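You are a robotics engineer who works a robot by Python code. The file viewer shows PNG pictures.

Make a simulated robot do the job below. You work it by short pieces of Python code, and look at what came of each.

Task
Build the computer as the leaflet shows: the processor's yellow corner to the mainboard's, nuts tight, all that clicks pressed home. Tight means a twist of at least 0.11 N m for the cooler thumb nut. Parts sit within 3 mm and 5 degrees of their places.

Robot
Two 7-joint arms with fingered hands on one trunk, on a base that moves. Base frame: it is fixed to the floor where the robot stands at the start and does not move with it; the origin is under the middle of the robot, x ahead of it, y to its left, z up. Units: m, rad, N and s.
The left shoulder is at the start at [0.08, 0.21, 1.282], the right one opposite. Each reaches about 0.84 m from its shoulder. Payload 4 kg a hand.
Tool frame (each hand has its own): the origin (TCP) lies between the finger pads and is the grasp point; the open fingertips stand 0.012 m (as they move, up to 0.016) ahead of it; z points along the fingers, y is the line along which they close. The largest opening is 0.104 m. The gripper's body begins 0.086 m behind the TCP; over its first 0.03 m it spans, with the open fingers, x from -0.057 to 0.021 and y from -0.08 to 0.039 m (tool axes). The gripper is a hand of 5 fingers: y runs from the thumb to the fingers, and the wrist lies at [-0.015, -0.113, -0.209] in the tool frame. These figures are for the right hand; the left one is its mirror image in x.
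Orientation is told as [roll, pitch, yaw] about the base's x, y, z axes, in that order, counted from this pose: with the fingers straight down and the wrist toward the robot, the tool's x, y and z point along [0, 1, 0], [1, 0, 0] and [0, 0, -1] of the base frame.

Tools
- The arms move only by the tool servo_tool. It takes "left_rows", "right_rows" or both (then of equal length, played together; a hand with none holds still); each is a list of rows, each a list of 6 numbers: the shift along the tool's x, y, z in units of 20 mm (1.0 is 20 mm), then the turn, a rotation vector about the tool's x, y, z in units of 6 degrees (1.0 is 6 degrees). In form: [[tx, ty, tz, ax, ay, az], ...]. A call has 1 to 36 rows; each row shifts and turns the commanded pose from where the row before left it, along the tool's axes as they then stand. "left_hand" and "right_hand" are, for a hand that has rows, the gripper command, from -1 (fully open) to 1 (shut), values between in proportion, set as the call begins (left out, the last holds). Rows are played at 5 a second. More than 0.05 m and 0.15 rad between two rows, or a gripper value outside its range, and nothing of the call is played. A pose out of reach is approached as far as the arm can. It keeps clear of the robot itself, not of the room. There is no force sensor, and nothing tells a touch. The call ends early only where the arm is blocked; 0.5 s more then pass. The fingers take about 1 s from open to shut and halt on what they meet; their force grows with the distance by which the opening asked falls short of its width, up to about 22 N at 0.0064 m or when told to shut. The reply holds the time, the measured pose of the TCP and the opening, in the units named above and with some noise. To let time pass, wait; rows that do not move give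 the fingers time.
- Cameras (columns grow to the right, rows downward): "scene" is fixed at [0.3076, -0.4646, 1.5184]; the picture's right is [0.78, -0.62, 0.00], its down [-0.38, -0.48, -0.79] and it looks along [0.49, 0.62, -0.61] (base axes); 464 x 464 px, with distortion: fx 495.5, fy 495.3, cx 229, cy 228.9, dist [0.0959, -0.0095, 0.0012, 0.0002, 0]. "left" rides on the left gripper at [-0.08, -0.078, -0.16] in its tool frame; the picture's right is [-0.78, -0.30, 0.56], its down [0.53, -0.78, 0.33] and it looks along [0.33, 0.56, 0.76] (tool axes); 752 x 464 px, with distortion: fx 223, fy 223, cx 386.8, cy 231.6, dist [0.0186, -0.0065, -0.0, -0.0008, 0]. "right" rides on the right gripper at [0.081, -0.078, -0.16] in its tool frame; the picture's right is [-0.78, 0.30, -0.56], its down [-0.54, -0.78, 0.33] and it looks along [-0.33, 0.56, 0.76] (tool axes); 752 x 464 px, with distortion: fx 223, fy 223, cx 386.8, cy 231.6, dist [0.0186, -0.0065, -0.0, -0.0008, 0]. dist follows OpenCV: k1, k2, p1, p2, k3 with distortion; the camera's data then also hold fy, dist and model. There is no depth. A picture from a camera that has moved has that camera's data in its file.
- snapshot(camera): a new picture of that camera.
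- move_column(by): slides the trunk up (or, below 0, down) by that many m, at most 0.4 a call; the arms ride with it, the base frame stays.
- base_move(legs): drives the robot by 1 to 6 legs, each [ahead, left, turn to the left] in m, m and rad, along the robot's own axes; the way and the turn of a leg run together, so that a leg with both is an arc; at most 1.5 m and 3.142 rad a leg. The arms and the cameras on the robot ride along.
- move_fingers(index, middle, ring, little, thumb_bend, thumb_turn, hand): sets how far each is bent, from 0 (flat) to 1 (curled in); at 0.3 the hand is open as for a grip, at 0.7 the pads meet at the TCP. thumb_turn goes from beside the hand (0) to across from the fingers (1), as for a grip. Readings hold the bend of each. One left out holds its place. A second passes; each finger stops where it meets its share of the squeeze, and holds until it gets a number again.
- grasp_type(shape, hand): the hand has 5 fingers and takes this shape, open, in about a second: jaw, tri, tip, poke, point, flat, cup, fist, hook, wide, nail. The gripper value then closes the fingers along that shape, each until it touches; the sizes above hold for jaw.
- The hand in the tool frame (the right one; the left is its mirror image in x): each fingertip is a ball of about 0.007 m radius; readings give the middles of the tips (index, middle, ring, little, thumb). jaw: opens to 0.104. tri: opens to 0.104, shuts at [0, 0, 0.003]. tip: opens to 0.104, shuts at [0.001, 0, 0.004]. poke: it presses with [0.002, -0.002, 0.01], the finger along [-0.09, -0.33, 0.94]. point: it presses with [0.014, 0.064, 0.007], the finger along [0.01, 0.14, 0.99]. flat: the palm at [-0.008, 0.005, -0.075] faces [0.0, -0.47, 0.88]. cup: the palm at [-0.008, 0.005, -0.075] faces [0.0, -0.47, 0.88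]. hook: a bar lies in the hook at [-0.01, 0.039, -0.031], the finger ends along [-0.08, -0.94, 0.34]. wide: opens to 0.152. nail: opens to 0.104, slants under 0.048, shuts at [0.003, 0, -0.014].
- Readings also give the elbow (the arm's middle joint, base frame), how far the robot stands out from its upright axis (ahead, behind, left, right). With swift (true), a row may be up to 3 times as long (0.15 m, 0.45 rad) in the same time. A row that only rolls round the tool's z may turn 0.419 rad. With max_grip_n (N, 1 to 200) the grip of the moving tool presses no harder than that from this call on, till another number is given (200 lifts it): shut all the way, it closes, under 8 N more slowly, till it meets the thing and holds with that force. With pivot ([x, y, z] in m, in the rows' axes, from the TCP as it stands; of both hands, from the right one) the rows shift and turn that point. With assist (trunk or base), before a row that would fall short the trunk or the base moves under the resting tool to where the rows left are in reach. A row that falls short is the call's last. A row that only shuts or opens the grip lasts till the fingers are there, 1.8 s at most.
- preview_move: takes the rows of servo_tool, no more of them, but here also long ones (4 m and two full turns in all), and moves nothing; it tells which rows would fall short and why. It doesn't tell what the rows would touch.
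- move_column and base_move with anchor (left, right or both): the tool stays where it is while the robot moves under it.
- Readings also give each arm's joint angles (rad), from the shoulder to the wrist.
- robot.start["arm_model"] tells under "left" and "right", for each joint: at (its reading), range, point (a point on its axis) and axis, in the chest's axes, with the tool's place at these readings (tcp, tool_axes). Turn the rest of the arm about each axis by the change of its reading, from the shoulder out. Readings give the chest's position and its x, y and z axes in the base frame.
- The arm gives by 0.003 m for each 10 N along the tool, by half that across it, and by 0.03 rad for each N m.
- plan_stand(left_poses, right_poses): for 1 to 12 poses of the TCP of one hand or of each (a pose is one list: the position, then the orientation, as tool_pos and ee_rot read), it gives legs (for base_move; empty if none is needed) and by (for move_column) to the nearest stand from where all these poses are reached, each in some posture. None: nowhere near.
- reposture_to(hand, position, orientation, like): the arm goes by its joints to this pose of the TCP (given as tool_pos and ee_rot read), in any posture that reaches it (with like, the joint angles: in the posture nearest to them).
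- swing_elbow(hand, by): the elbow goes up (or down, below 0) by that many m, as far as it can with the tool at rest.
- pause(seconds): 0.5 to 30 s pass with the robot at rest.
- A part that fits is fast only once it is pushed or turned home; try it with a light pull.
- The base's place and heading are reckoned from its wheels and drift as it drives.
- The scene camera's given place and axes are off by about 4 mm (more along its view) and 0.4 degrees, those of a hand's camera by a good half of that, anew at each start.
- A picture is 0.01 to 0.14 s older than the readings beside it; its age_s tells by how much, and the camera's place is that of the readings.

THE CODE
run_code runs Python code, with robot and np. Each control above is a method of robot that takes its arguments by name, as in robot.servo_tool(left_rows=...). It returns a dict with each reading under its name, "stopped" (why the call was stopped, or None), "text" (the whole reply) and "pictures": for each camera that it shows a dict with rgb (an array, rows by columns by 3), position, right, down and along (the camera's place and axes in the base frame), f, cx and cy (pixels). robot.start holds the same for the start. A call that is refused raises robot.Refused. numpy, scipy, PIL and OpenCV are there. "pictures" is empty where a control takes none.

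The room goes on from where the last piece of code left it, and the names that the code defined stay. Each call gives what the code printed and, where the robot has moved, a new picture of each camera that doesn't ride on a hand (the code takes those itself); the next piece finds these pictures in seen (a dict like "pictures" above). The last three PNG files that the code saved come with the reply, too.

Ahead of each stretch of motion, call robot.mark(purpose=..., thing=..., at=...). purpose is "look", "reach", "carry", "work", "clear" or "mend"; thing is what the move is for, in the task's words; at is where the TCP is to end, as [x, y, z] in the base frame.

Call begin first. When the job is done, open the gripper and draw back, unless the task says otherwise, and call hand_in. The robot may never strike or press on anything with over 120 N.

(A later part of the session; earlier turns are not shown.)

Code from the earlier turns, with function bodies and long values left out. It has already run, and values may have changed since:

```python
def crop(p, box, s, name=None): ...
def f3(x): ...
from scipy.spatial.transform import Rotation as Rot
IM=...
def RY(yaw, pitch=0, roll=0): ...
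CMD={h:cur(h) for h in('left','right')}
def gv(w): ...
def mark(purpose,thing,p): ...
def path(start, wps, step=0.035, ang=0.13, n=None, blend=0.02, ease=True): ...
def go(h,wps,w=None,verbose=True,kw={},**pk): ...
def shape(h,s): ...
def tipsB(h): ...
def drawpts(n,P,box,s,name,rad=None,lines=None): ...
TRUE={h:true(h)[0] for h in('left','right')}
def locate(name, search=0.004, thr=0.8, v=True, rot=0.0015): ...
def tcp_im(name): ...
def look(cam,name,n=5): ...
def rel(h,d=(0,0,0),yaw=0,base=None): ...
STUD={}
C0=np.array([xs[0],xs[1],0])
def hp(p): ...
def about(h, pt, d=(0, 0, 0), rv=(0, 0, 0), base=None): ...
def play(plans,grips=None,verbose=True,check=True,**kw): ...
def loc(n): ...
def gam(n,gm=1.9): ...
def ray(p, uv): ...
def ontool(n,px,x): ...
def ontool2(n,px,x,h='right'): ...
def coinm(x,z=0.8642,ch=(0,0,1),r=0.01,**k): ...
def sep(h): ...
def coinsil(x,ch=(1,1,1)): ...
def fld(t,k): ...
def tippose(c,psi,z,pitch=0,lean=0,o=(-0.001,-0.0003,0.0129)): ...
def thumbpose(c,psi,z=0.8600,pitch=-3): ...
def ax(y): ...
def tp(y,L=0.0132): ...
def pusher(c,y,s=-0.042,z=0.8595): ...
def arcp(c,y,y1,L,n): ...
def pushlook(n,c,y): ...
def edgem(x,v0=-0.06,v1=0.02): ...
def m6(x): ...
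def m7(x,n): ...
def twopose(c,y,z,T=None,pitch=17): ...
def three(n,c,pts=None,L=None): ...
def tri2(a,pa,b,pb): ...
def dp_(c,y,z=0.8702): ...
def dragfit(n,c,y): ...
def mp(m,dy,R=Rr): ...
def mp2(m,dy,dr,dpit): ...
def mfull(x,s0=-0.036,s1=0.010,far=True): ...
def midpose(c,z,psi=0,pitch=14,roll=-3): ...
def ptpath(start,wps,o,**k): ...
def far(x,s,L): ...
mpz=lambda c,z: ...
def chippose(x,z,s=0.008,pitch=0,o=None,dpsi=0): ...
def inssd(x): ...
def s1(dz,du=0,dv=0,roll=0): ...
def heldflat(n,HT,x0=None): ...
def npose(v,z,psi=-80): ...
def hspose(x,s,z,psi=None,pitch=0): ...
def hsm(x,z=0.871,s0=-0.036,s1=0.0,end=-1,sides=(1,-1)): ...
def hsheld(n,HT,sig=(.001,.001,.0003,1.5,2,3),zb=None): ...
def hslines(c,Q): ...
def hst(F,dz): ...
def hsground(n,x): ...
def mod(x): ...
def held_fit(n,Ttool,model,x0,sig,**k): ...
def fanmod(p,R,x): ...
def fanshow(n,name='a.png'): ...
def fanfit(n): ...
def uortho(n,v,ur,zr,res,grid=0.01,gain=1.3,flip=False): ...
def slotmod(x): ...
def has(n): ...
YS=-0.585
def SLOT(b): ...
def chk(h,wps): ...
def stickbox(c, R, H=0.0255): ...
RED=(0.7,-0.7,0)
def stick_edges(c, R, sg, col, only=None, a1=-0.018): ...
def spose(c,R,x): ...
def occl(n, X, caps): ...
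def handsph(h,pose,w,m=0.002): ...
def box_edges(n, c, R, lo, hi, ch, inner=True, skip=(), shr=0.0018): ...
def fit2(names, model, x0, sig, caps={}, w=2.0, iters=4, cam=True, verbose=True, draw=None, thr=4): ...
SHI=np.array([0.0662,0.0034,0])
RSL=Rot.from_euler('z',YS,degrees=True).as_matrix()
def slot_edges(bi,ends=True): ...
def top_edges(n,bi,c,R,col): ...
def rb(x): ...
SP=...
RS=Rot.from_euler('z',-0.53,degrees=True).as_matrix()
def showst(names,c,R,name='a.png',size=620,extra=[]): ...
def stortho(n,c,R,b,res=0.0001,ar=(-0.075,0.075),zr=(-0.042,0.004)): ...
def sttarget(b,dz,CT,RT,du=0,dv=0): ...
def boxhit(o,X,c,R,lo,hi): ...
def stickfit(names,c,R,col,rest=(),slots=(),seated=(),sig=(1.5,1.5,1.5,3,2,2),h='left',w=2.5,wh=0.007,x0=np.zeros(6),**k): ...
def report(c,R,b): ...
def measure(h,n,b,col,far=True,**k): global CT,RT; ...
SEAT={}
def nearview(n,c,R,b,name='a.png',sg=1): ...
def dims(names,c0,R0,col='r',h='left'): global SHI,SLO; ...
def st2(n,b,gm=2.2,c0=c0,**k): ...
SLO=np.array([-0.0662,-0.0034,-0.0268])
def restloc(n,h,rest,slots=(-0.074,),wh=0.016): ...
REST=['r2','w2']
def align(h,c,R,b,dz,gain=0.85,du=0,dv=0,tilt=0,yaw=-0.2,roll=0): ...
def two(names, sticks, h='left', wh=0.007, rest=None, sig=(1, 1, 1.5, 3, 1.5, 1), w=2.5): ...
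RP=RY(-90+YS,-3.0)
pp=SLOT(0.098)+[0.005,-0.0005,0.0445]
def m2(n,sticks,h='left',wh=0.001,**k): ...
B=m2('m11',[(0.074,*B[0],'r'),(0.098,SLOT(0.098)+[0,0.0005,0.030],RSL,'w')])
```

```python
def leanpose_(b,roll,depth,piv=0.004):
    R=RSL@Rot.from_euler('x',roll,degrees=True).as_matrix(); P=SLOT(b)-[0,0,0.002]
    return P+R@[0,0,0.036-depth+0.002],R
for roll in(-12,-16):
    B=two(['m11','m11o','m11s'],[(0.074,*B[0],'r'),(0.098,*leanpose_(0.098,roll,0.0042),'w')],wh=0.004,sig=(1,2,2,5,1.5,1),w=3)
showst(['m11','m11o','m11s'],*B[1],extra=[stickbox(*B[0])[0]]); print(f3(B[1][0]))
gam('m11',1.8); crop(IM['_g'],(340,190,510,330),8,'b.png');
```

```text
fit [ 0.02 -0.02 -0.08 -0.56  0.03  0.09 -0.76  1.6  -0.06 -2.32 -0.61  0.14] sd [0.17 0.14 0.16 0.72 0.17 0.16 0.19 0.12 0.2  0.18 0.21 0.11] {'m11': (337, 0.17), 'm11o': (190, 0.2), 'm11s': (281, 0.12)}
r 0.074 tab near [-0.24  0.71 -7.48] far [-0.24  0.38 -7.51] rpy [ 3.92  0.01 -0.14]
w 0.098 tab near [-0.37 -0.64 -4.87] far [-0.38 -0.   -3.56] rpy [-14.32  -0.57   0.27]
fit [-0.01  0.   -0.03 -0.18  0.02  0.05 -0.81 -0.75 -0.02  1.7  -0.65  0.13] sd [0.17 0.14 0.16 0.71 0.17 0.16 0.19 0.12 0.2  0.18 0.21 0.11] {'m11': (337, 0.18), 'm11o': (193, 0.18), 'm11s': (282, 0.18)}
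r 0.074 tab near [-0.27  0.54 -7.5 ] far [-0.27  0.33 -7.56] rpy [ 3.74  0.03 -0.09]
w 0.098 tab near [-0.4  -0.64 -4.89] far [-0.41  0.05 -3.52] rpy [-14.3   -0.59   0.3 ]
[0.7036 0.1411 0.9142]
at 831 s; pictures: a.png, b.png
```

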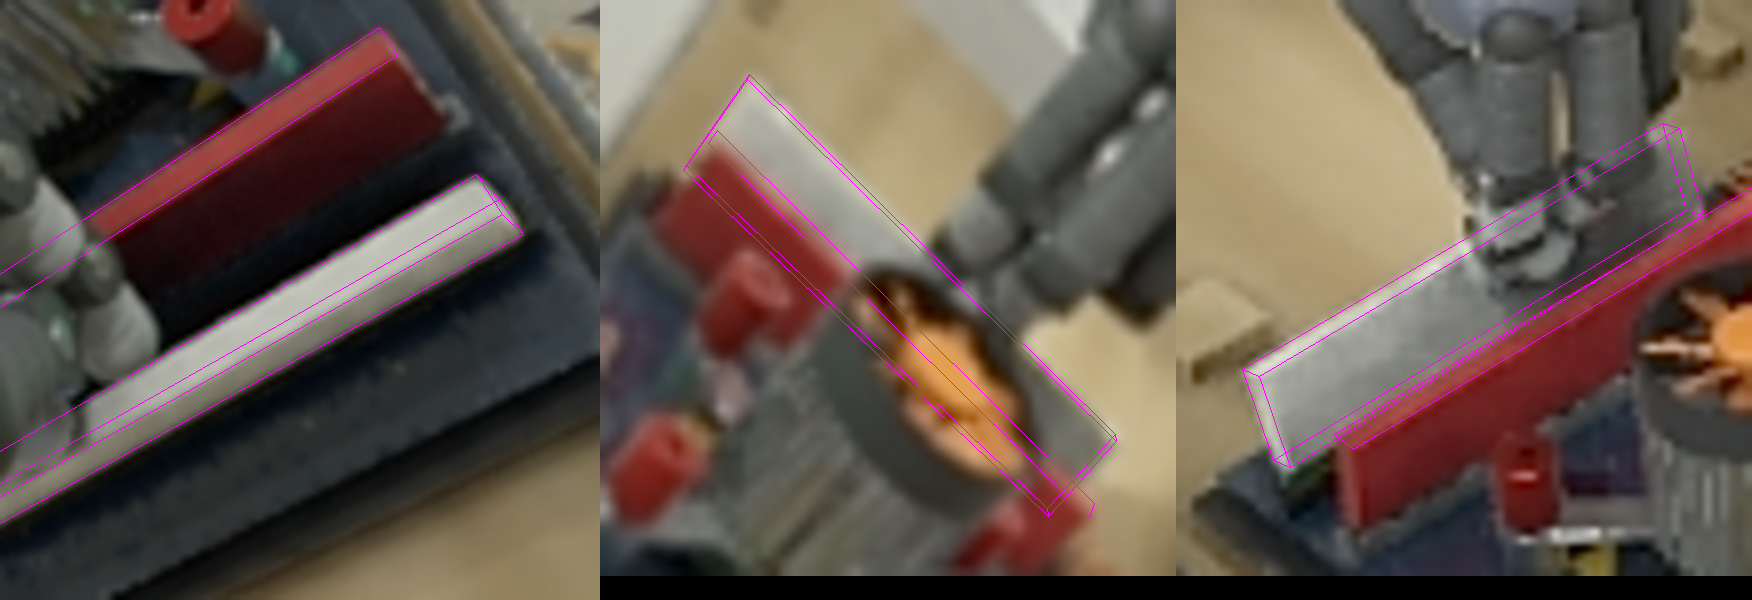

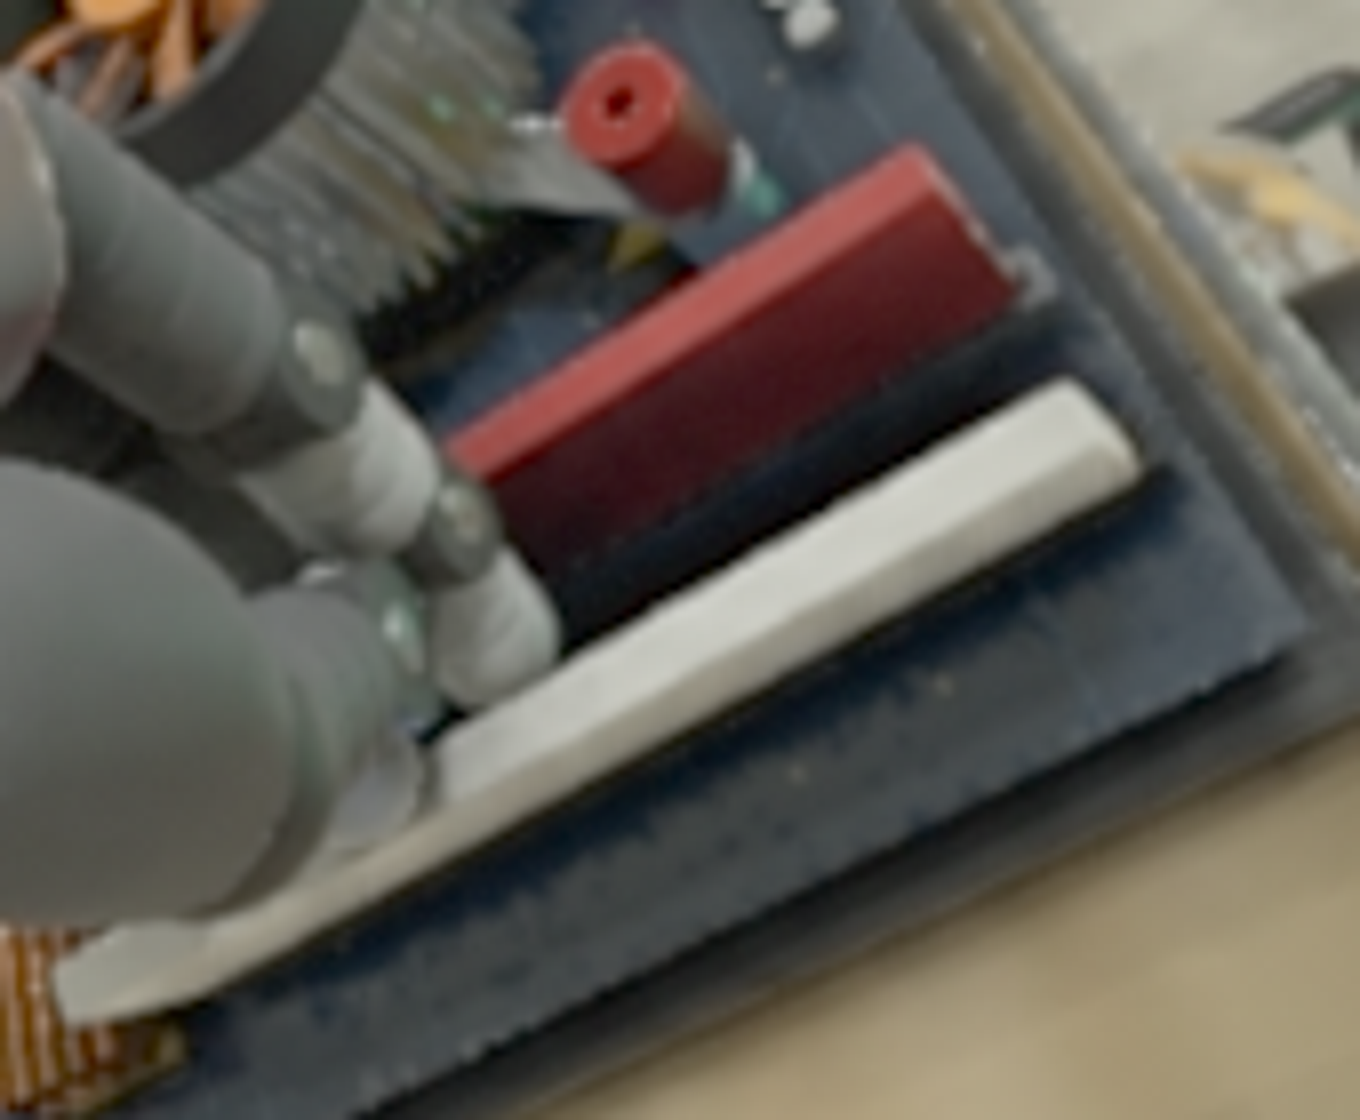

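```python
mark('mend','white memory stick',[0.700,0.1325,0.918])
RV=RY(YS,3.5)
p0,R0_=CMD['left']
play({'left':[(p0+[0,0,d],R0_) for d in(0.004,0.010,0.018,0.028)]},verbose=False)
go('left',[([0.705,0.136,0.945],RY(-60,-1)),([0.699,0.1405,0.936],RV)],w=0.03,blend=0.01)
B=m2('m12',[(0.074,*B[0],'r'),(0.098,*B[1],'w')],wh=0.03,sig=(1,2,2,5,1.5,1),w=3); print(f3(B[1][0]))
showst(['m12','m12o','m12s'],*B[1],extra=[stickbox(*B[0])[0]])
gam('m12',1.8); crop(IM['_g'],(320,190,520,400),6,'b.png');
```

```text
left pos [0.6993 0.141  0.9367] rpy [ 0.03  3.7  -0.51] w 0.0303 cmd-meas [-0.3 -0.5 -0.7] [-0.04 -0.2  -0.07] t 835.3
fit [ 0.11  0.43  0.22 -0.58  0.04 -0.1  -0.18 -1.49  0.76  2.35 -0.16 -0.3 ] sd [0.2  0.08 0.23 0.16 0.22 0.07 0.15 0.19 0.22 0.22 0.21 0.15] {'m12': (507, 0.11), 'm12o': (209, 0.2), 'm12s': (299, 0.17)}
r 0.074 tab near [-0.19  0.7  -7.22] far [-0.19  0.26 -7.39] rpy [ 3.15  0.07 -0.19]
w 0.098 tab near [-0.48 -0.16 -4.37] far [-0.49 -0.07 -2.49] rpy [-11.94  -0.82   0.04]
true [0.6994 0.1408 0.9365] true-cmd [0.4 0.3 0.5]
[[0.7207 0.1315 0.9311]
 [0.7213 0.1493 0.9311]
 [0.6766 0.1405 0.9344]]
[0.7034 0.1399 0.9153]
at 835 s; pictures: scene, a.png, b.png
```

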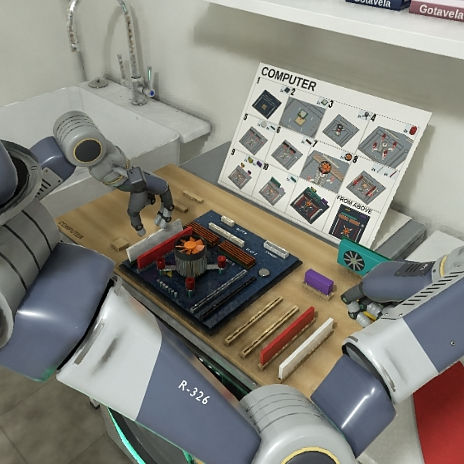

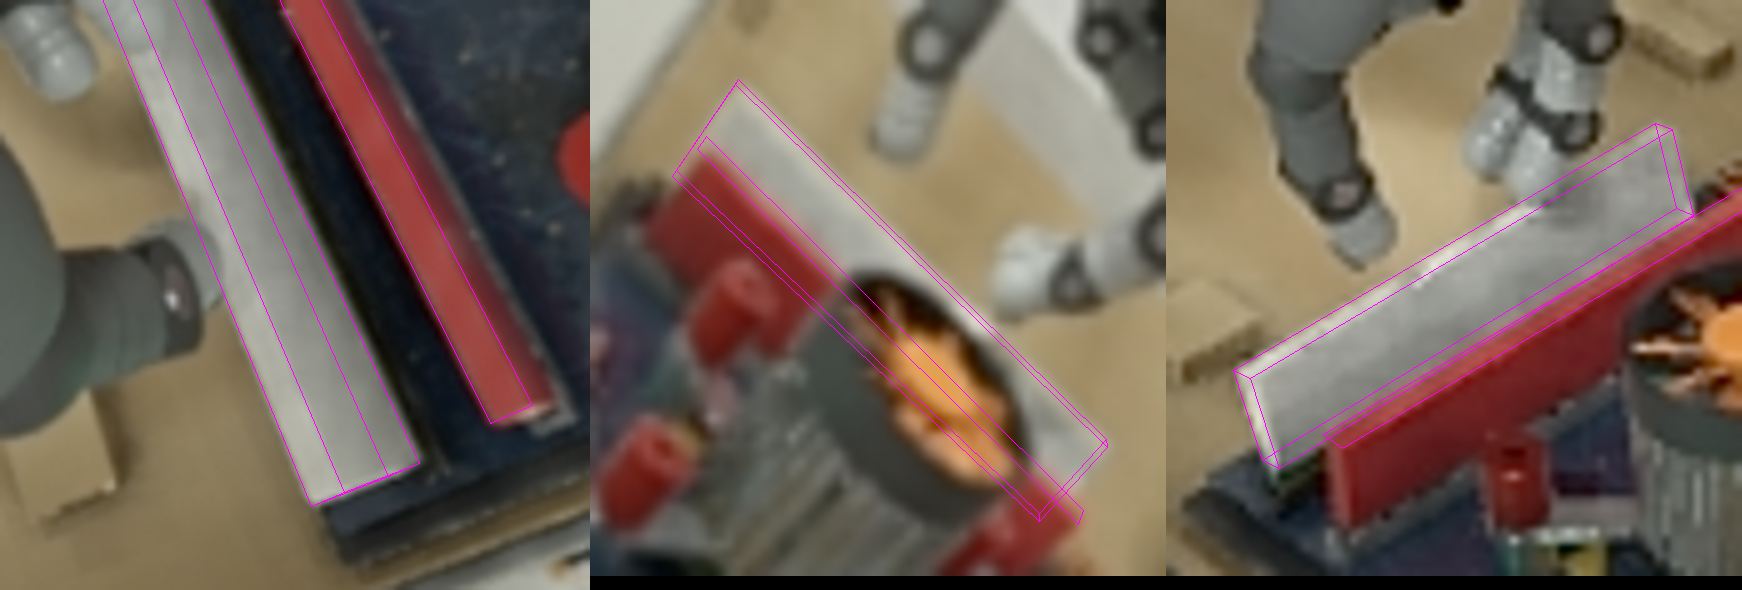

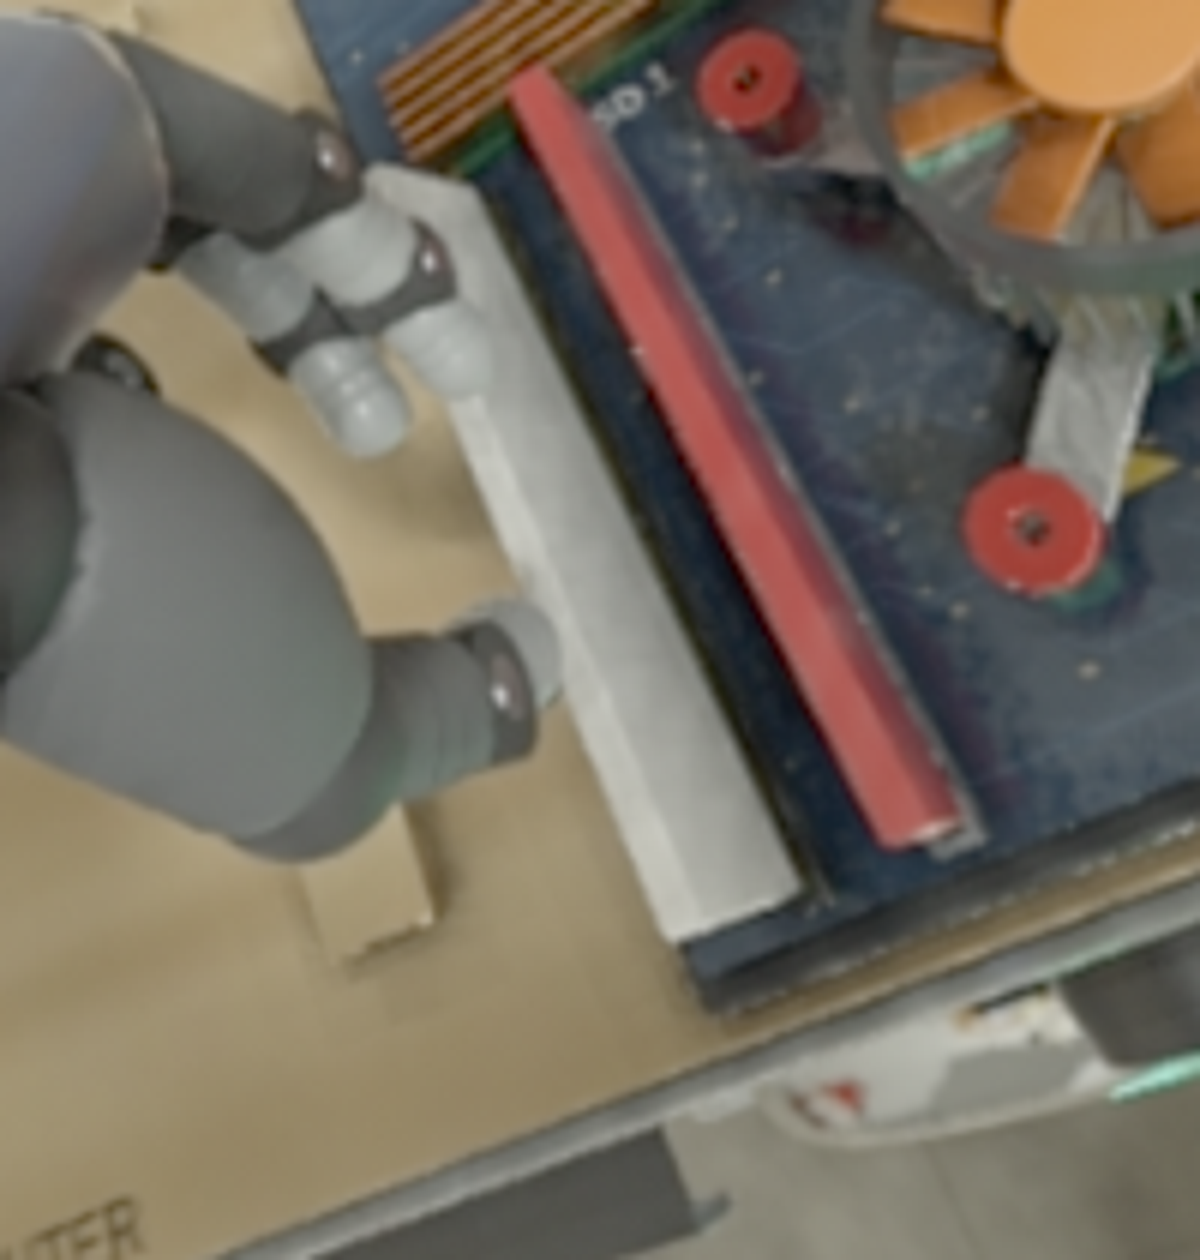

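```python
play({'left':[rel('left',d) for d in((0,-0.0002,-0.005),(0,-0.0003,-0.0095),(0,-0.001,-0.0115),(0,-0.0035,-0.012),(0,-0.0065,-0.012),(0,-0.008,-0.012))]})
B=m2('m13',[(0.074,*B[0],'r'),(0.098,*leanpose_(0.098,-2,0.0036),'w')],wh=0.03,sig=(1,2,2,5,1.5,1),w=3); print(f3(B[1][0]))
showst(['m13','m13o','m13s'],*B[1],extra=[stickbox(*B[0])[0]])
gam('m13',1.8); crop(IM['_g'],(320,190,520,400),6,'b.png');
```

```text
left pos [0.6993 0.1322 0.9266] rpy [ 0.03  3.63 -0.56] w 0.028 cmd-meas [-0.3  0.3 -2.6] [-0.03 -0.13 -0.02] t 837.0
fit [ 0.15  0.07 -0.02  0.19  0.04  0.11 -1.11 -1.17  0.15  1.71 -0.87 -0.26] sd [0.19 0.09 0.25 0.16 0.22 0.08 0.16 0.18 0.31 0.22 0.27 0.14] {'m13': (497, 0.17), 'm13o': (202, 0.21), 'm13s': (283, 0.2)}
r 0.074 tab near [-0.07  0.76 -7.19] far [-0.07  0.58 -7.44] rpy [ 3.34  0.11 -0.08]
w 0.098 tab near [-0.55  0.12 -4.43] far [-0.57 -0.43 -2.42] rpy [-0.29 -0.88 -0.24]
true [0.6992 0.1325 0.9268] true-cmd [0.2 0.  2.8]
[[0.7205 0.1233 0.9214]
 [0.7208 0.1401 0.921 ]
 [0.6766 0.1317 0.9247]]
[0.7032 0.1326 0.9161]
at 837 s; pictures: scene, a.png, b.png
```

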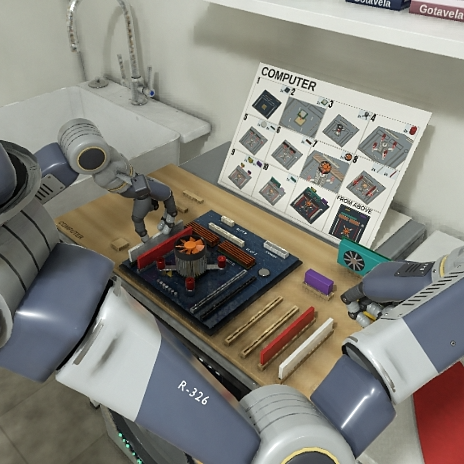

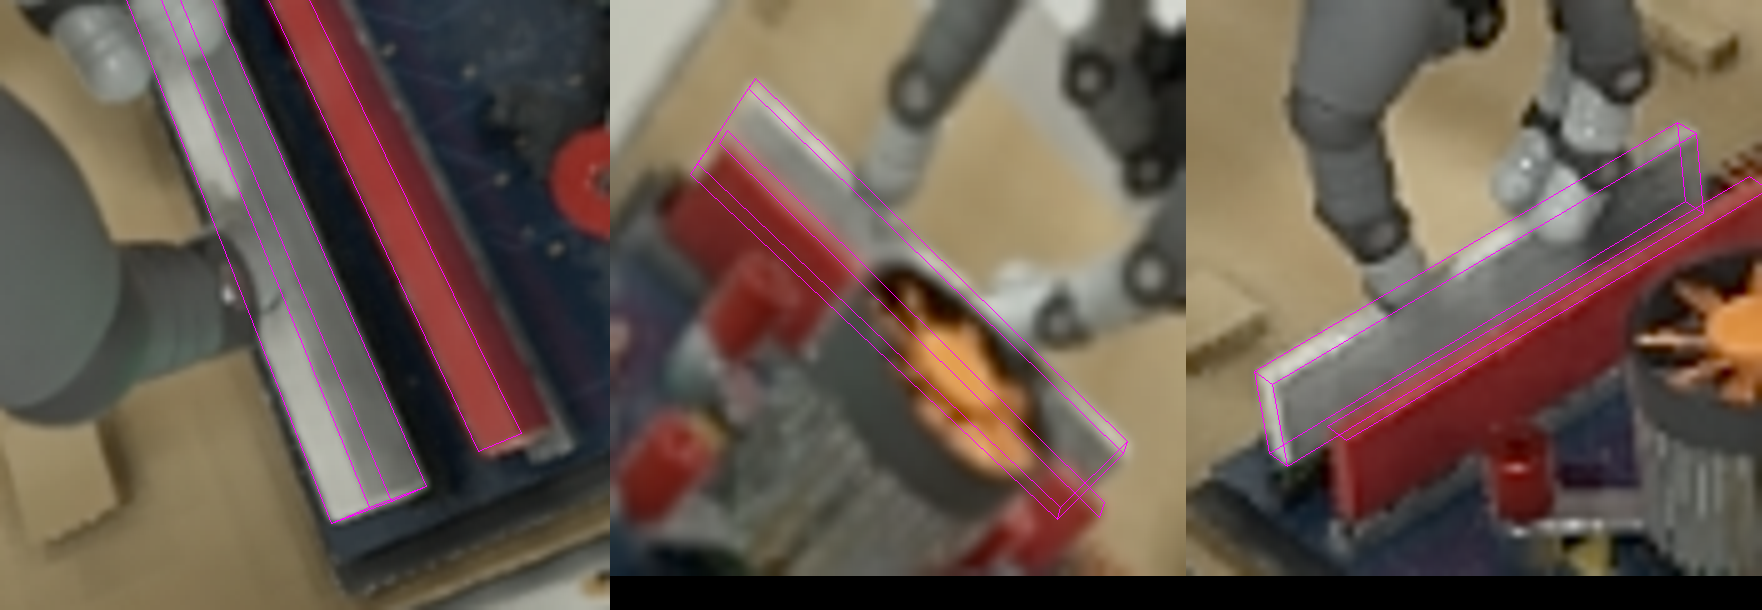

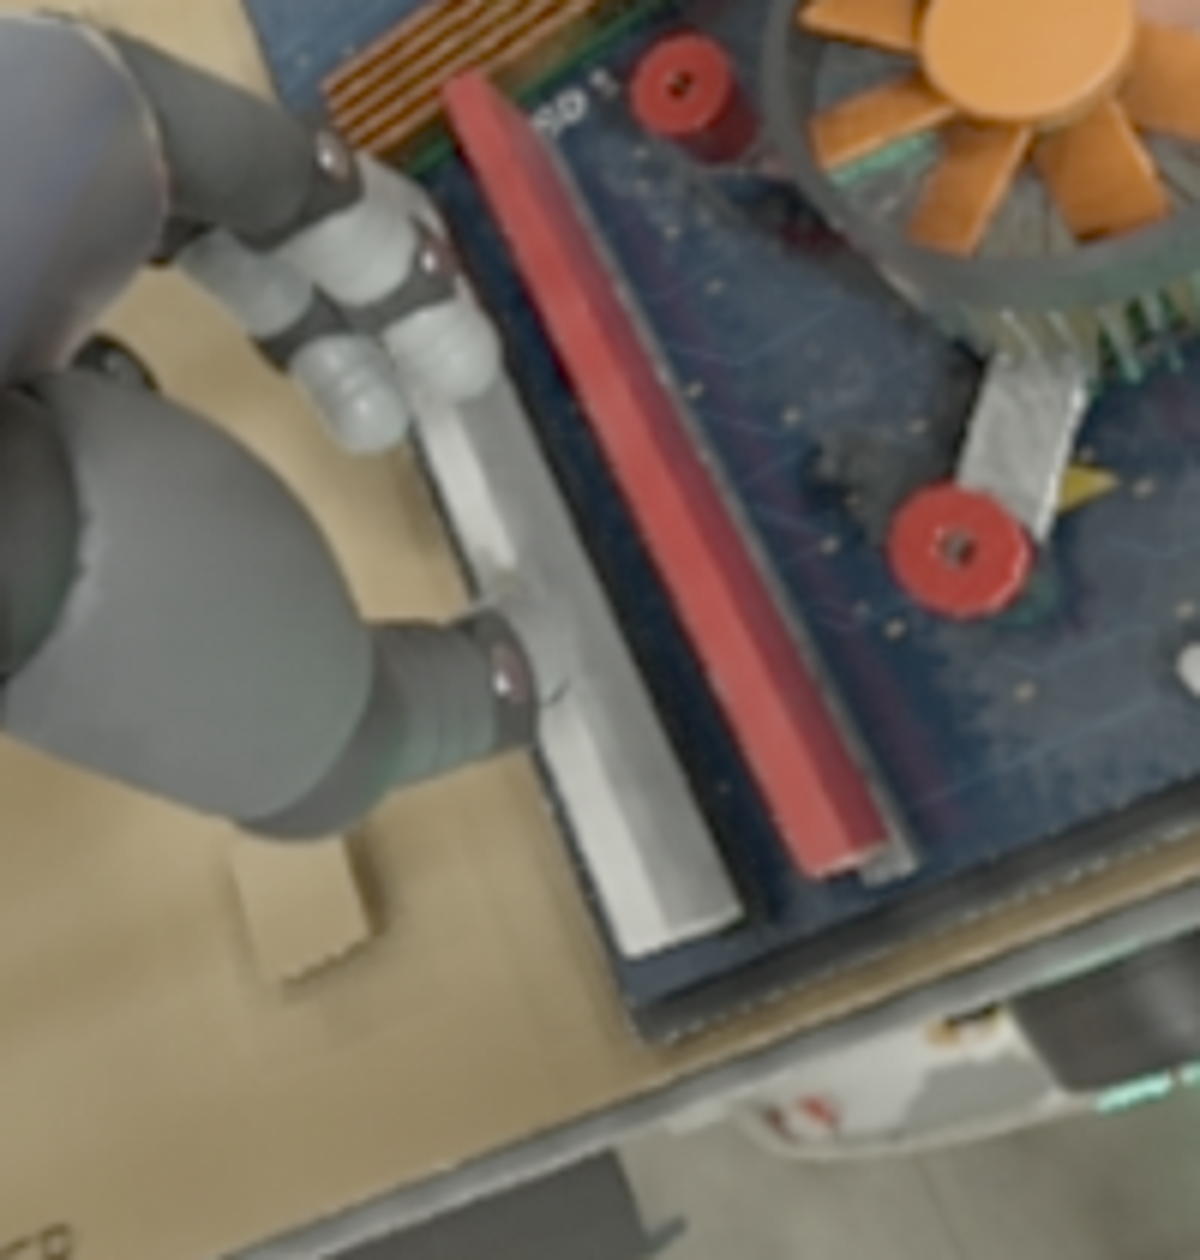

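```python
mark('work','white memory stick',[0.699,0.1325,0.922])
play({'left':[rel('left',(0,0,-d)) for d in(0.002,0.005,0.008)]})
B=m2('m14',[(0.074,*B[0],'r'),(0.098,B[1][0]-[0,0,0.001],B[1][1],'w')],wh=0.03,sig=(1,2,2,5,1.5,1),w=2.5); print(f3(B[1][0]))
```

```text
left pos [0.7004 0.1308 0.9245] rpy [-0.18  3.49 -0.53] w 0.0307 cmd-meas [-1.4  1.7 -8.5] [ 0.18  0.   -0.06] t 838.1
fit [-0.09 -0.03 -0.14  0.12 -0.08 -0.06 -0.63 -1.22 -0.85  2.36 -1.36 -0.13] sd [0.2  0.1  0.26 0.16 0.22 0.08 0.15 0.17 0.32 0.21 0.26 0.13] {'m14': (586, 0.19), 'm14o': (198, 0.22), 'm14s': (281, 0.19)}
r 0.074 tab near [-0.11  0.88 -7.42] far [-0.11  0.55 -7.5 ] rpy [ 3.46  0.04 -0.14]
w 0.098 tab near [-0.27  0.55 -7.8 ] far [-0.37 -0.35 -2.67] rpy [ 2.07 -2.23 -0.39]
true [0.7004 0.1316 0.9238] true-cmd [ 1.4 -0.9  7.8]
[[0.7217 0.1223 0.9185]
 [0.7196 0.1397 0.9198]
 [0.6746 0.1314 0.9221]]
[0.7026 0.1314 0.9142]
at 838 s; pictures: scene
```

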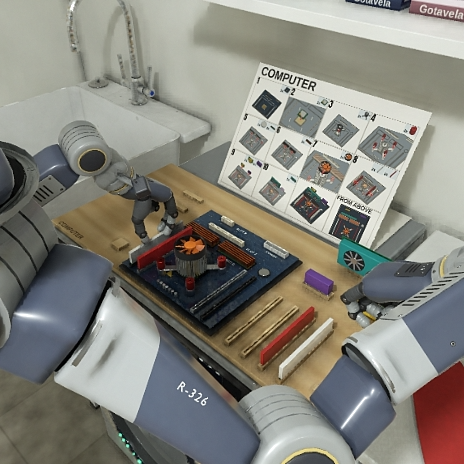

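```python
play({'left':[about('left',(0,0,0),d=(0.001*f,0.0011*min(1,2*f),-0.0065*f),rv=(0,2.5*f,0)) for f in(0.3,0.65,1.0)]})
B=m2('m15',[(0.074,*B[0],'r'),(0.098,SLOT(0.098)+[0,-0.0005,0.0296],RSL@Rot.from_euler('y',-0.7,degrees=True).as_matrix(),'w')],wh=0.03,sig=(1,2,2,5,1.5,1),w=2.5); print(f3(B[1][0]))
showst(['m15','m15o','m15s'],*B[1],extra=[stickbox(*B[0])[0]])
```

```text
left pos [0.7013 0.1319 0.9225] rpy [-0.34  5.73 -0.23] w 0.0302 cmd-meas [ -1.3   1.7 -13. ] [ 0.32  0.27 -0.39] t 839.2
fit [ 0.62  0.15 -0.19 -0.03 -0.02  0.03 -0.7  -0.35 -0.84  1.55  0.22 -0.39] sd [0.27 0.09 0.26 0.16 0.23 0.08 0.15 0.17 0.33 0.21 0.28 0.13] {'m15': (589, 0.19), 'm15o': (193, 0.21), 'm15s': (285, 0.19)}
r 0.074 tab near [ 0.53  0.99 -7.63] far [ 0.53  0.72 -7.65] rpy [ 3.43  0.01 -0.12]
w 0.098 tab near [-0.38  0.58 -7.78] far [-0.39 -0.33 -6.69] rpy [ 1.55 -0.47 -0.39]
true [0.7012 0.1323 0.9218] true-cmd [ 1.2 -1.3 12.3]
[[0.7224 0.1231 0.9157]
 [0.7222 0.1413 0.9166]
 [0.6767 0.1312 0.9212]]
[0.7036 0.1317 0.9122]
at 839 s; pictures: scene, a.png
```

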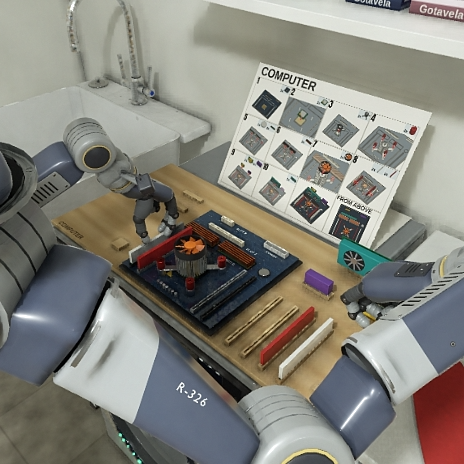

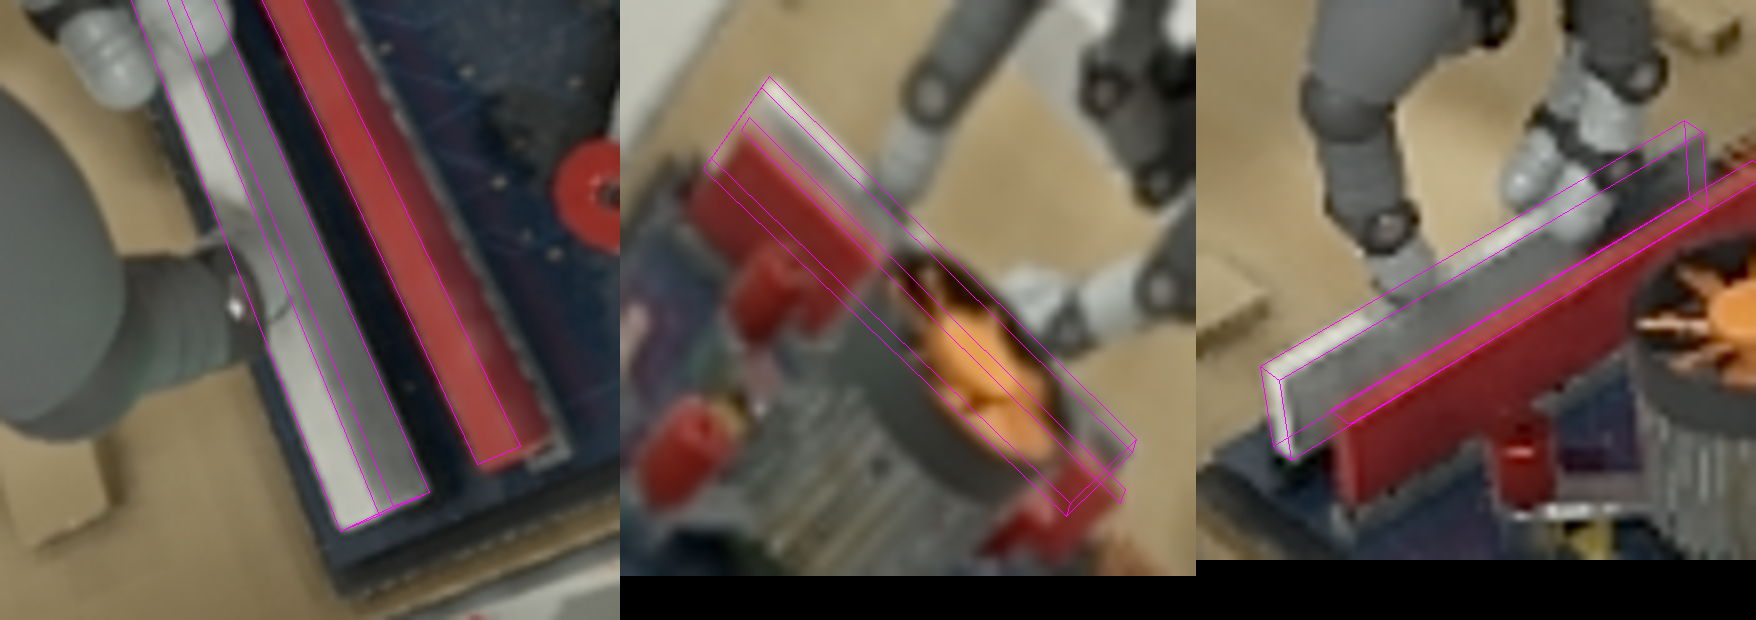

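```python
play({'left':[about('left',(0,0,0),d=(0.0003*f,0.0005*f,-0.0025*f),rv=(0,1.2*f,0)) for f in(0.5,1.0)]})
B=m2('m16',[(0.074,*B[0],'r'),(0.098,SLOT(0.098)+[0,-0.0005,0.0288],RSL,'w')],wh=0.03,sig=(1,2,2,5,1.5,1),w=2.0); print(f3(B[1][0]))
```

```text
left pos [0.7015 0.1314 0.9209] rpy [-0.23  7.3  -0.41] w 0.0339 cmd-meas [ -1.2   2.7 -13.9] [ 0.19 -0.1  -0.21] t 840.1
fit [-0.44 -0.16  0.27  0.06 -0.14 -0.07 -0.62 -0.36  0.09  1.45 -0.49 -0.38] sd [0.2  0.09 0.25 0.15 0.23 0.08 0.16 0.18 0.34 0.21 0.29 0.14] {'m16': (509, 0.15), 'm16o': (187, 0.22), 'm16s': (279, 0.19)}
r 0.074 tab near [ 0.18  0.95 -7.53] far [ 0.17  0.5  -7.23] rpy [ 3.49 -0.13 -0.2 ]
w 0.098 tab near [-0.3   0.5  -7.65] far [-0.31 -0.4  -6.54] rpy [ 1.45 -0.48 -0.39]
true [0.7011 0.1316 0.9206] true-cmd [ 0.8 -2.5 13.6]
[[0.7226 0.1236 0.9156]
 [0.7236 0.1397 0.9137]
 [0.6764 0.1326 0.9215]]
[0.7037 0.1317 0.9124]
at 840 s; pictures: scene
```

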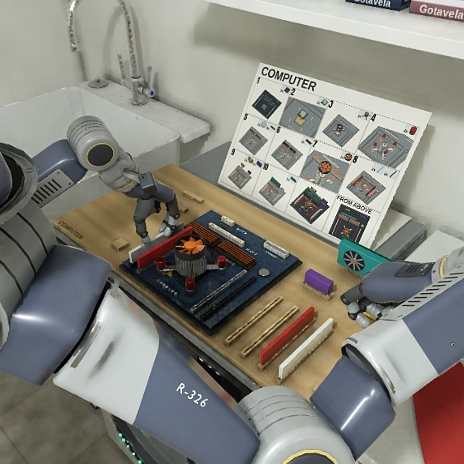

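```python
RV=RY(YS,4.5)
mark('mend','red memory stick',[0.700,0.1085,0.922])
p0,R0_=CMD['left']
pl=[(p0+[0,-0.001,0.007],R0_),(p0+[0,-0.002,0.015],R0_)]
pl+=path(pl[-1],[([0.700,0.130,0.934],RV),([0.700,0.112,0.936],RV),([0.700,0.1072,0.931],RV)],n=5,blend=0.006)
play({'left':pl})
B=m2('m17',[(0.074,*B[0],'r'),(0.098,SLOT(0.098)+[0,-0.0005,0.0288],RSL,'w')],wh=0.03,sig=(1,2,2,5,1.5,1),w=2.0); print(f3(B[0][0]),f3(B[1][0]))
showst(['m17','m17o','m17s'],*B[1],extra=[stickbox(*B[0])[0]])
```

```text
left pos [0.7013 0.1074 0.9324] rpy [ 0.07  4.71 -0.59] w 0.0295 cmd-meas [-1.3 -0.2 -1.4] [-0.07 -0.21  0.01] t 841.9
fit [-0.6  -0.14  0.32  0.37 -0.04 -0.19 -0.62  0.23 -0.35  1.21  0.12  0.02] sd [0.18 0.14 0.28 0.21 0.25 0.12 0.17 0.29 0.42 0.32 0.38 0.24] {'m17': (300, 0.18), 'm17o': (185, 0.19), 'm17s': (261, 0.2)}
r 0.074 tab near [-0.4   1.25 -7.24] far [-0.41  0.35 -6.88] rpy [ 3.86 -0.15 -0.39]
w 0.098 tab near [-0.68  0.47 -7.41] far [-0.68  0.51 -7.67] rpy [1.21 0.11 0.02]
true [0.7009 0.1069 0.9313] true-cmd [ 0.9 -0.3  0.3]
[[0.7231 0.0991 0.9254]
 [0.7232 0.1153 0.926 ]
 [0.6781 0.1075 0.9302]]
[0.7035 0.1069 0.9124] [0.7037 0.1323 0.912 ]
at 842 s; pictures: scene, a.png
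```

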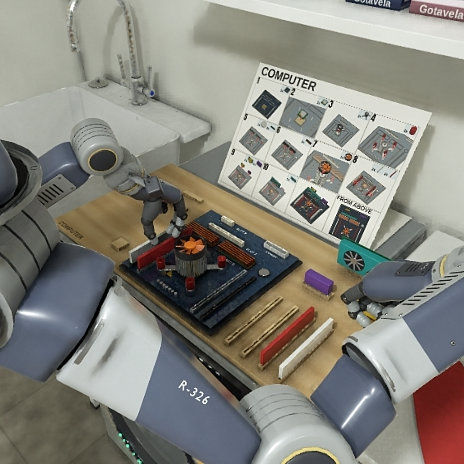

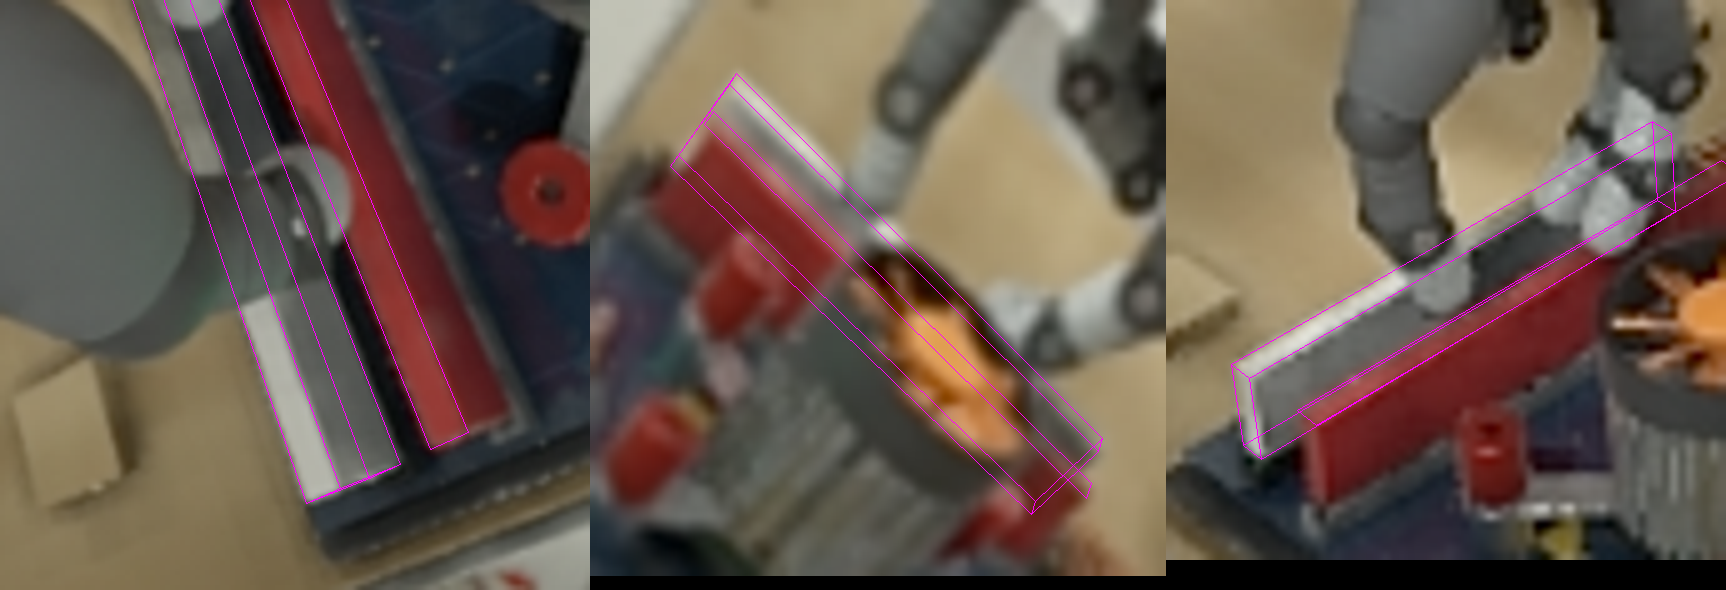

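```python
play({'left':[rel('left',d) for d in((0,0.0002,-0.004),(0,0.0005,-0.008),(0,0.0015,-0.0105),(0,0.0021,-0.013),(0,0.0022,-0.0155))]})
B=m2('m18',[(0.074,SLOT(0.074)+[0,-0.0004,0.0288],RSL,'r'),(0.098,*B[1],'w')],wh=0.03,sig=(1,2,2,5,1.5,1),w=2.0); print(f3(B[0][0]),f3(B[1][0]))
```

```text
left pos [0.7003 0.1089 0.9225] rpy [-0.13  4.51 -0.64] w 0.0303 cmd-meas [-0.3  0.5 -7. ] [ 0.13 -0.01  0.04] t 843.2
fit [-0.45 -0.98 -0.22  3.51 -0.25 -0.32 -0.42 -0.09  0.5  -0.26 -1.16 -0.41] sd [0.18 0.19 0.35 0.22 0.29 0.15 0.18 0.31 0.5  0.32 0.43 0.27] {'m18': (258, 0.16), 'm18o': (170, 0.2), 'm18s': (250, 0.2)}
r 0.074 tab near [-0.28  1.2  -7.63] far [-0.28  0.45 -7.07] rpy [ 3.51 -0.24 -0.33]
w 0.098 tab near [-0.36  0.7  -8.23] far [-0.38 -0.24 -5.85] rpy [ 0.96 -1.03 -0.41]
true [0.7004 0.1083 0.9226] true-cmd [ 0.4 -1.1  7.1]
[[0.722  0.0988 0.9166]
 [0.7221 0.1173 0.9167]
 [0.6776 0.1089 0.9214]]
[0.7036 0.1072 0.9121] [0.7033 0.1322 0.9124]
at 843 s; pictures: scene
```

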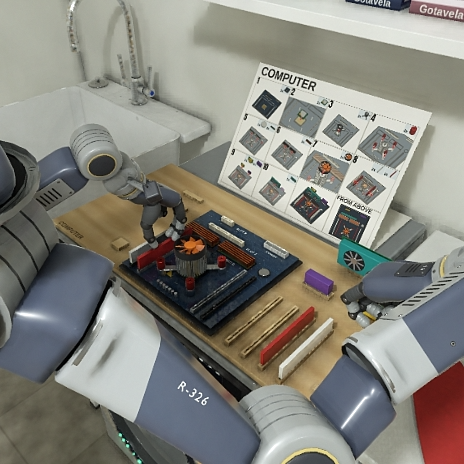

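```python
play({'left':[rel('left',d) for d in((0,0.001,0.0005),(0,0.0018,0.001))]})
B=m2('m19',[(0.074,SLOT(0.074)+[0,-0.0004,0.0288],RSL,'r'),(0.098,SLOT(0.098)+[0,-0.0002,0.0288],RSL,'w')],wh=0.03,sig=(1,2,2,5,0.5,0.5),w=2.0); print(f3(B[0][0]),f3(B[1][0]))
gam('m19',1.8); drawpts('_g',None,(370,230,490,380),8,'b.png',lines=stickbox(SLOT(0.074)+[0,0,0.0292],RSL,0.0268));
```

```text
left pos [0.7006 0.1099 0.9231] rpy [-0.21  4.7  -0.89] w 0.0312 cmd-meas [-0.6  1.3 -6.6] [ 0.2  -0.21  0.28] t 844.1
fit [-0.6   0.45 -0.37  1.24 -0.16 -0.23 -0.7   0.32 -0.67  0.83 -0.04  0.1 ] sd [0.17 0.18 0.31 0.21 0.26 0.15 0.17 0.31 0.47 0.31 0.34 0.21] {'m19': (274, 0.16), 'm19o': (173, 0.2), 'm19s': (246, 0.21)}
r 0.074 tab near [-0.5   1.1  -7.74] far [-0.5   0.57 -7.37] rpy [ 1.24 -0.16 -0.23]
w 0.098 tab near [-0.67  0.53 -7.92] far [-0.67  0.75 -7.81] rpy [ 0.83 -0.05  0.1 ]
true [0.7007 0.1096 0.9226] true-cmd [ 0.7 -1.6  6.1]
[[0.7222 0.1001 0.9166]
 [0.7217 0.1167 0.9176]
 [0.6778 0.1103 0.9216]]
[0.7035 0.1086 0.9119] [0.7036 0.1327 0.9116]
at 844 s; pictures: scene, b.png
```

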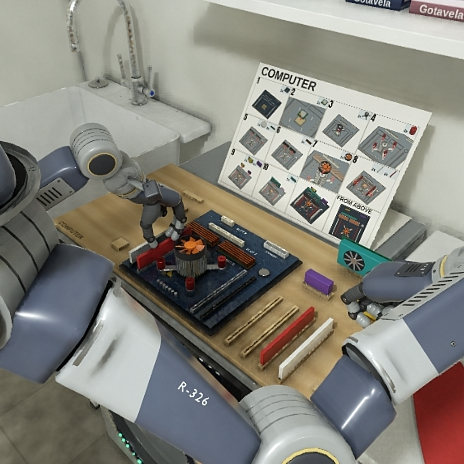

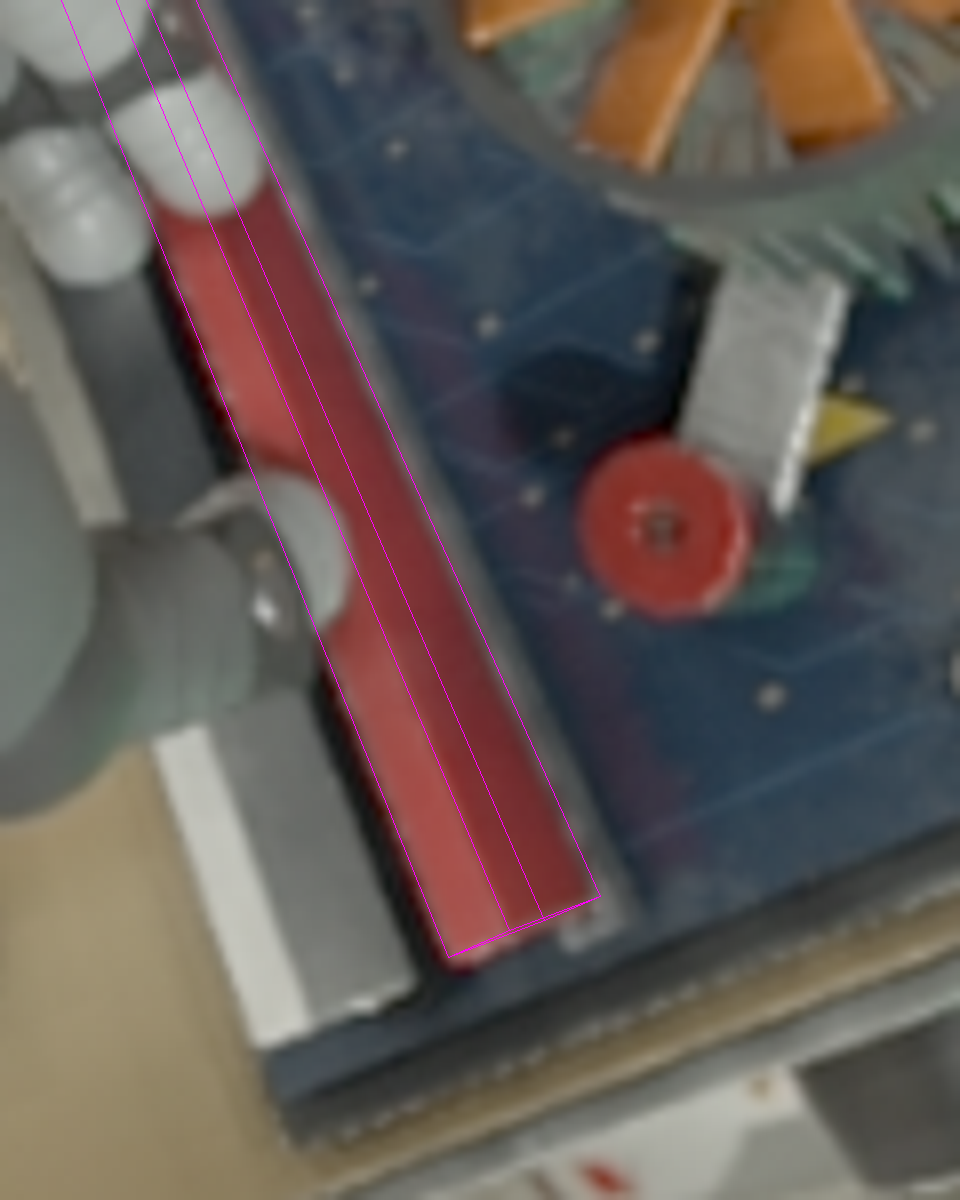

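```python
SEAT={0.074:(SLOT(0.074)+[0,0,0.0288],RSL,'r'),0.098:(SLOT(0.098)+[0,0,0.0288],RSL,'w')}
p0,R0_=CMD['left']
mark('clear','red memory stick',[0.70,0.108,0.94])
play({'left':[(p0+[0,-0.0008,0.004],R0_),(p0+[0,-0.0016,0.009],R0_),(p0+[0,-0.001,0.022],R0_)]},verbose=False)
shape('right','tri')
look('right','n0'); TRUE['right']=loc('n0'); print(f3(TRUE['right'][0]),f3(CMD['right'][0]))
RRt=RY(90+YS,-3.0)
gp=SP['r2']+[0,0,-0.0025]
mark('reach','red memory stick',gp)
pl=path(CMD['left'],[([0.715,0.115,0.975],RY(-15,2)),([0.775,0.135,1.0],RY(-60))],n=10)
pr=path(CMD['right'],[(gp+[0,-0.02,0.06],RRt),(gp+[0,0,0.035],RRt),(gp+[0,0,0.02],RRt)],n=10)
play({'left':pl,'right':pr},{'right':gv(0.015)})
look('right','n1'); loc('n1'); restloc('n1','right',REST,slots=(-0.074,)); print(f3(tipsB('right')))
look('left','n1o'); TRUE['left']=loc('n1o')
gam('n1',1.4); drawpts('_g',None,(0,0,752,464),2,'a.png',lines=[stickbox(SP[q],RS)[0] for q in REST]);
gam('n1o',1.4); drawpts('_g',None,(0,0,752,464),2,'b.png',lines=[stickbox(SP[q],RS)[0] for q in REST]+[stickbox(*SEAT[q][:2])[0] for q in SEAT]);
```

```text
right tri [0.32, 0.34, 0.95, 0.96, 0.33, 0.98] [[0.0078, 0.0554, 0.0035], [-0.0089, 0.0544, 0.004], [-0.0242, -0.007, -0.0547], [-0.036, -0.0079, -0.0611], [0.0005, -0.0585, 0.0018]] 0.0965
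[ 0.6994 -0.3346  0.9965] [ 0.7   -0.335  1.   ]
left pos [0.7753 0.1346 1.0014] rpy [ -0.3    0.2  -59.92] w 0.0303 cmd-meas [-0.3  0.4 -1.4] [-0.02 -0.36 -0.09] t 849.1
right pos [ 0.7025 -0.1936  0.9132] rpy [-0.26 -2.82 89.57] w 0.0149 cmd-meas [ 0.6 -1.1  1.1] [ 0.18  0.26 -0.14] t 849.1
n1 true [ 0.7012 -0.1937  0.912 ] true-cmd [-1.9  1.  -2.3] [-0.16 -0.24  0.11] med 0.2
[[ 0.6936 -0.1795  0.9085]
 [ 0.7104 -0.1797  0.9082]
 [ 0.7251 -0.2036  0.9664]
 [ 0.7372 -0.2049  0.9739]
 [ 0.7005 -0.2088  0.9079]]
at 849 s; pictures: scene, a.png, b.png
```

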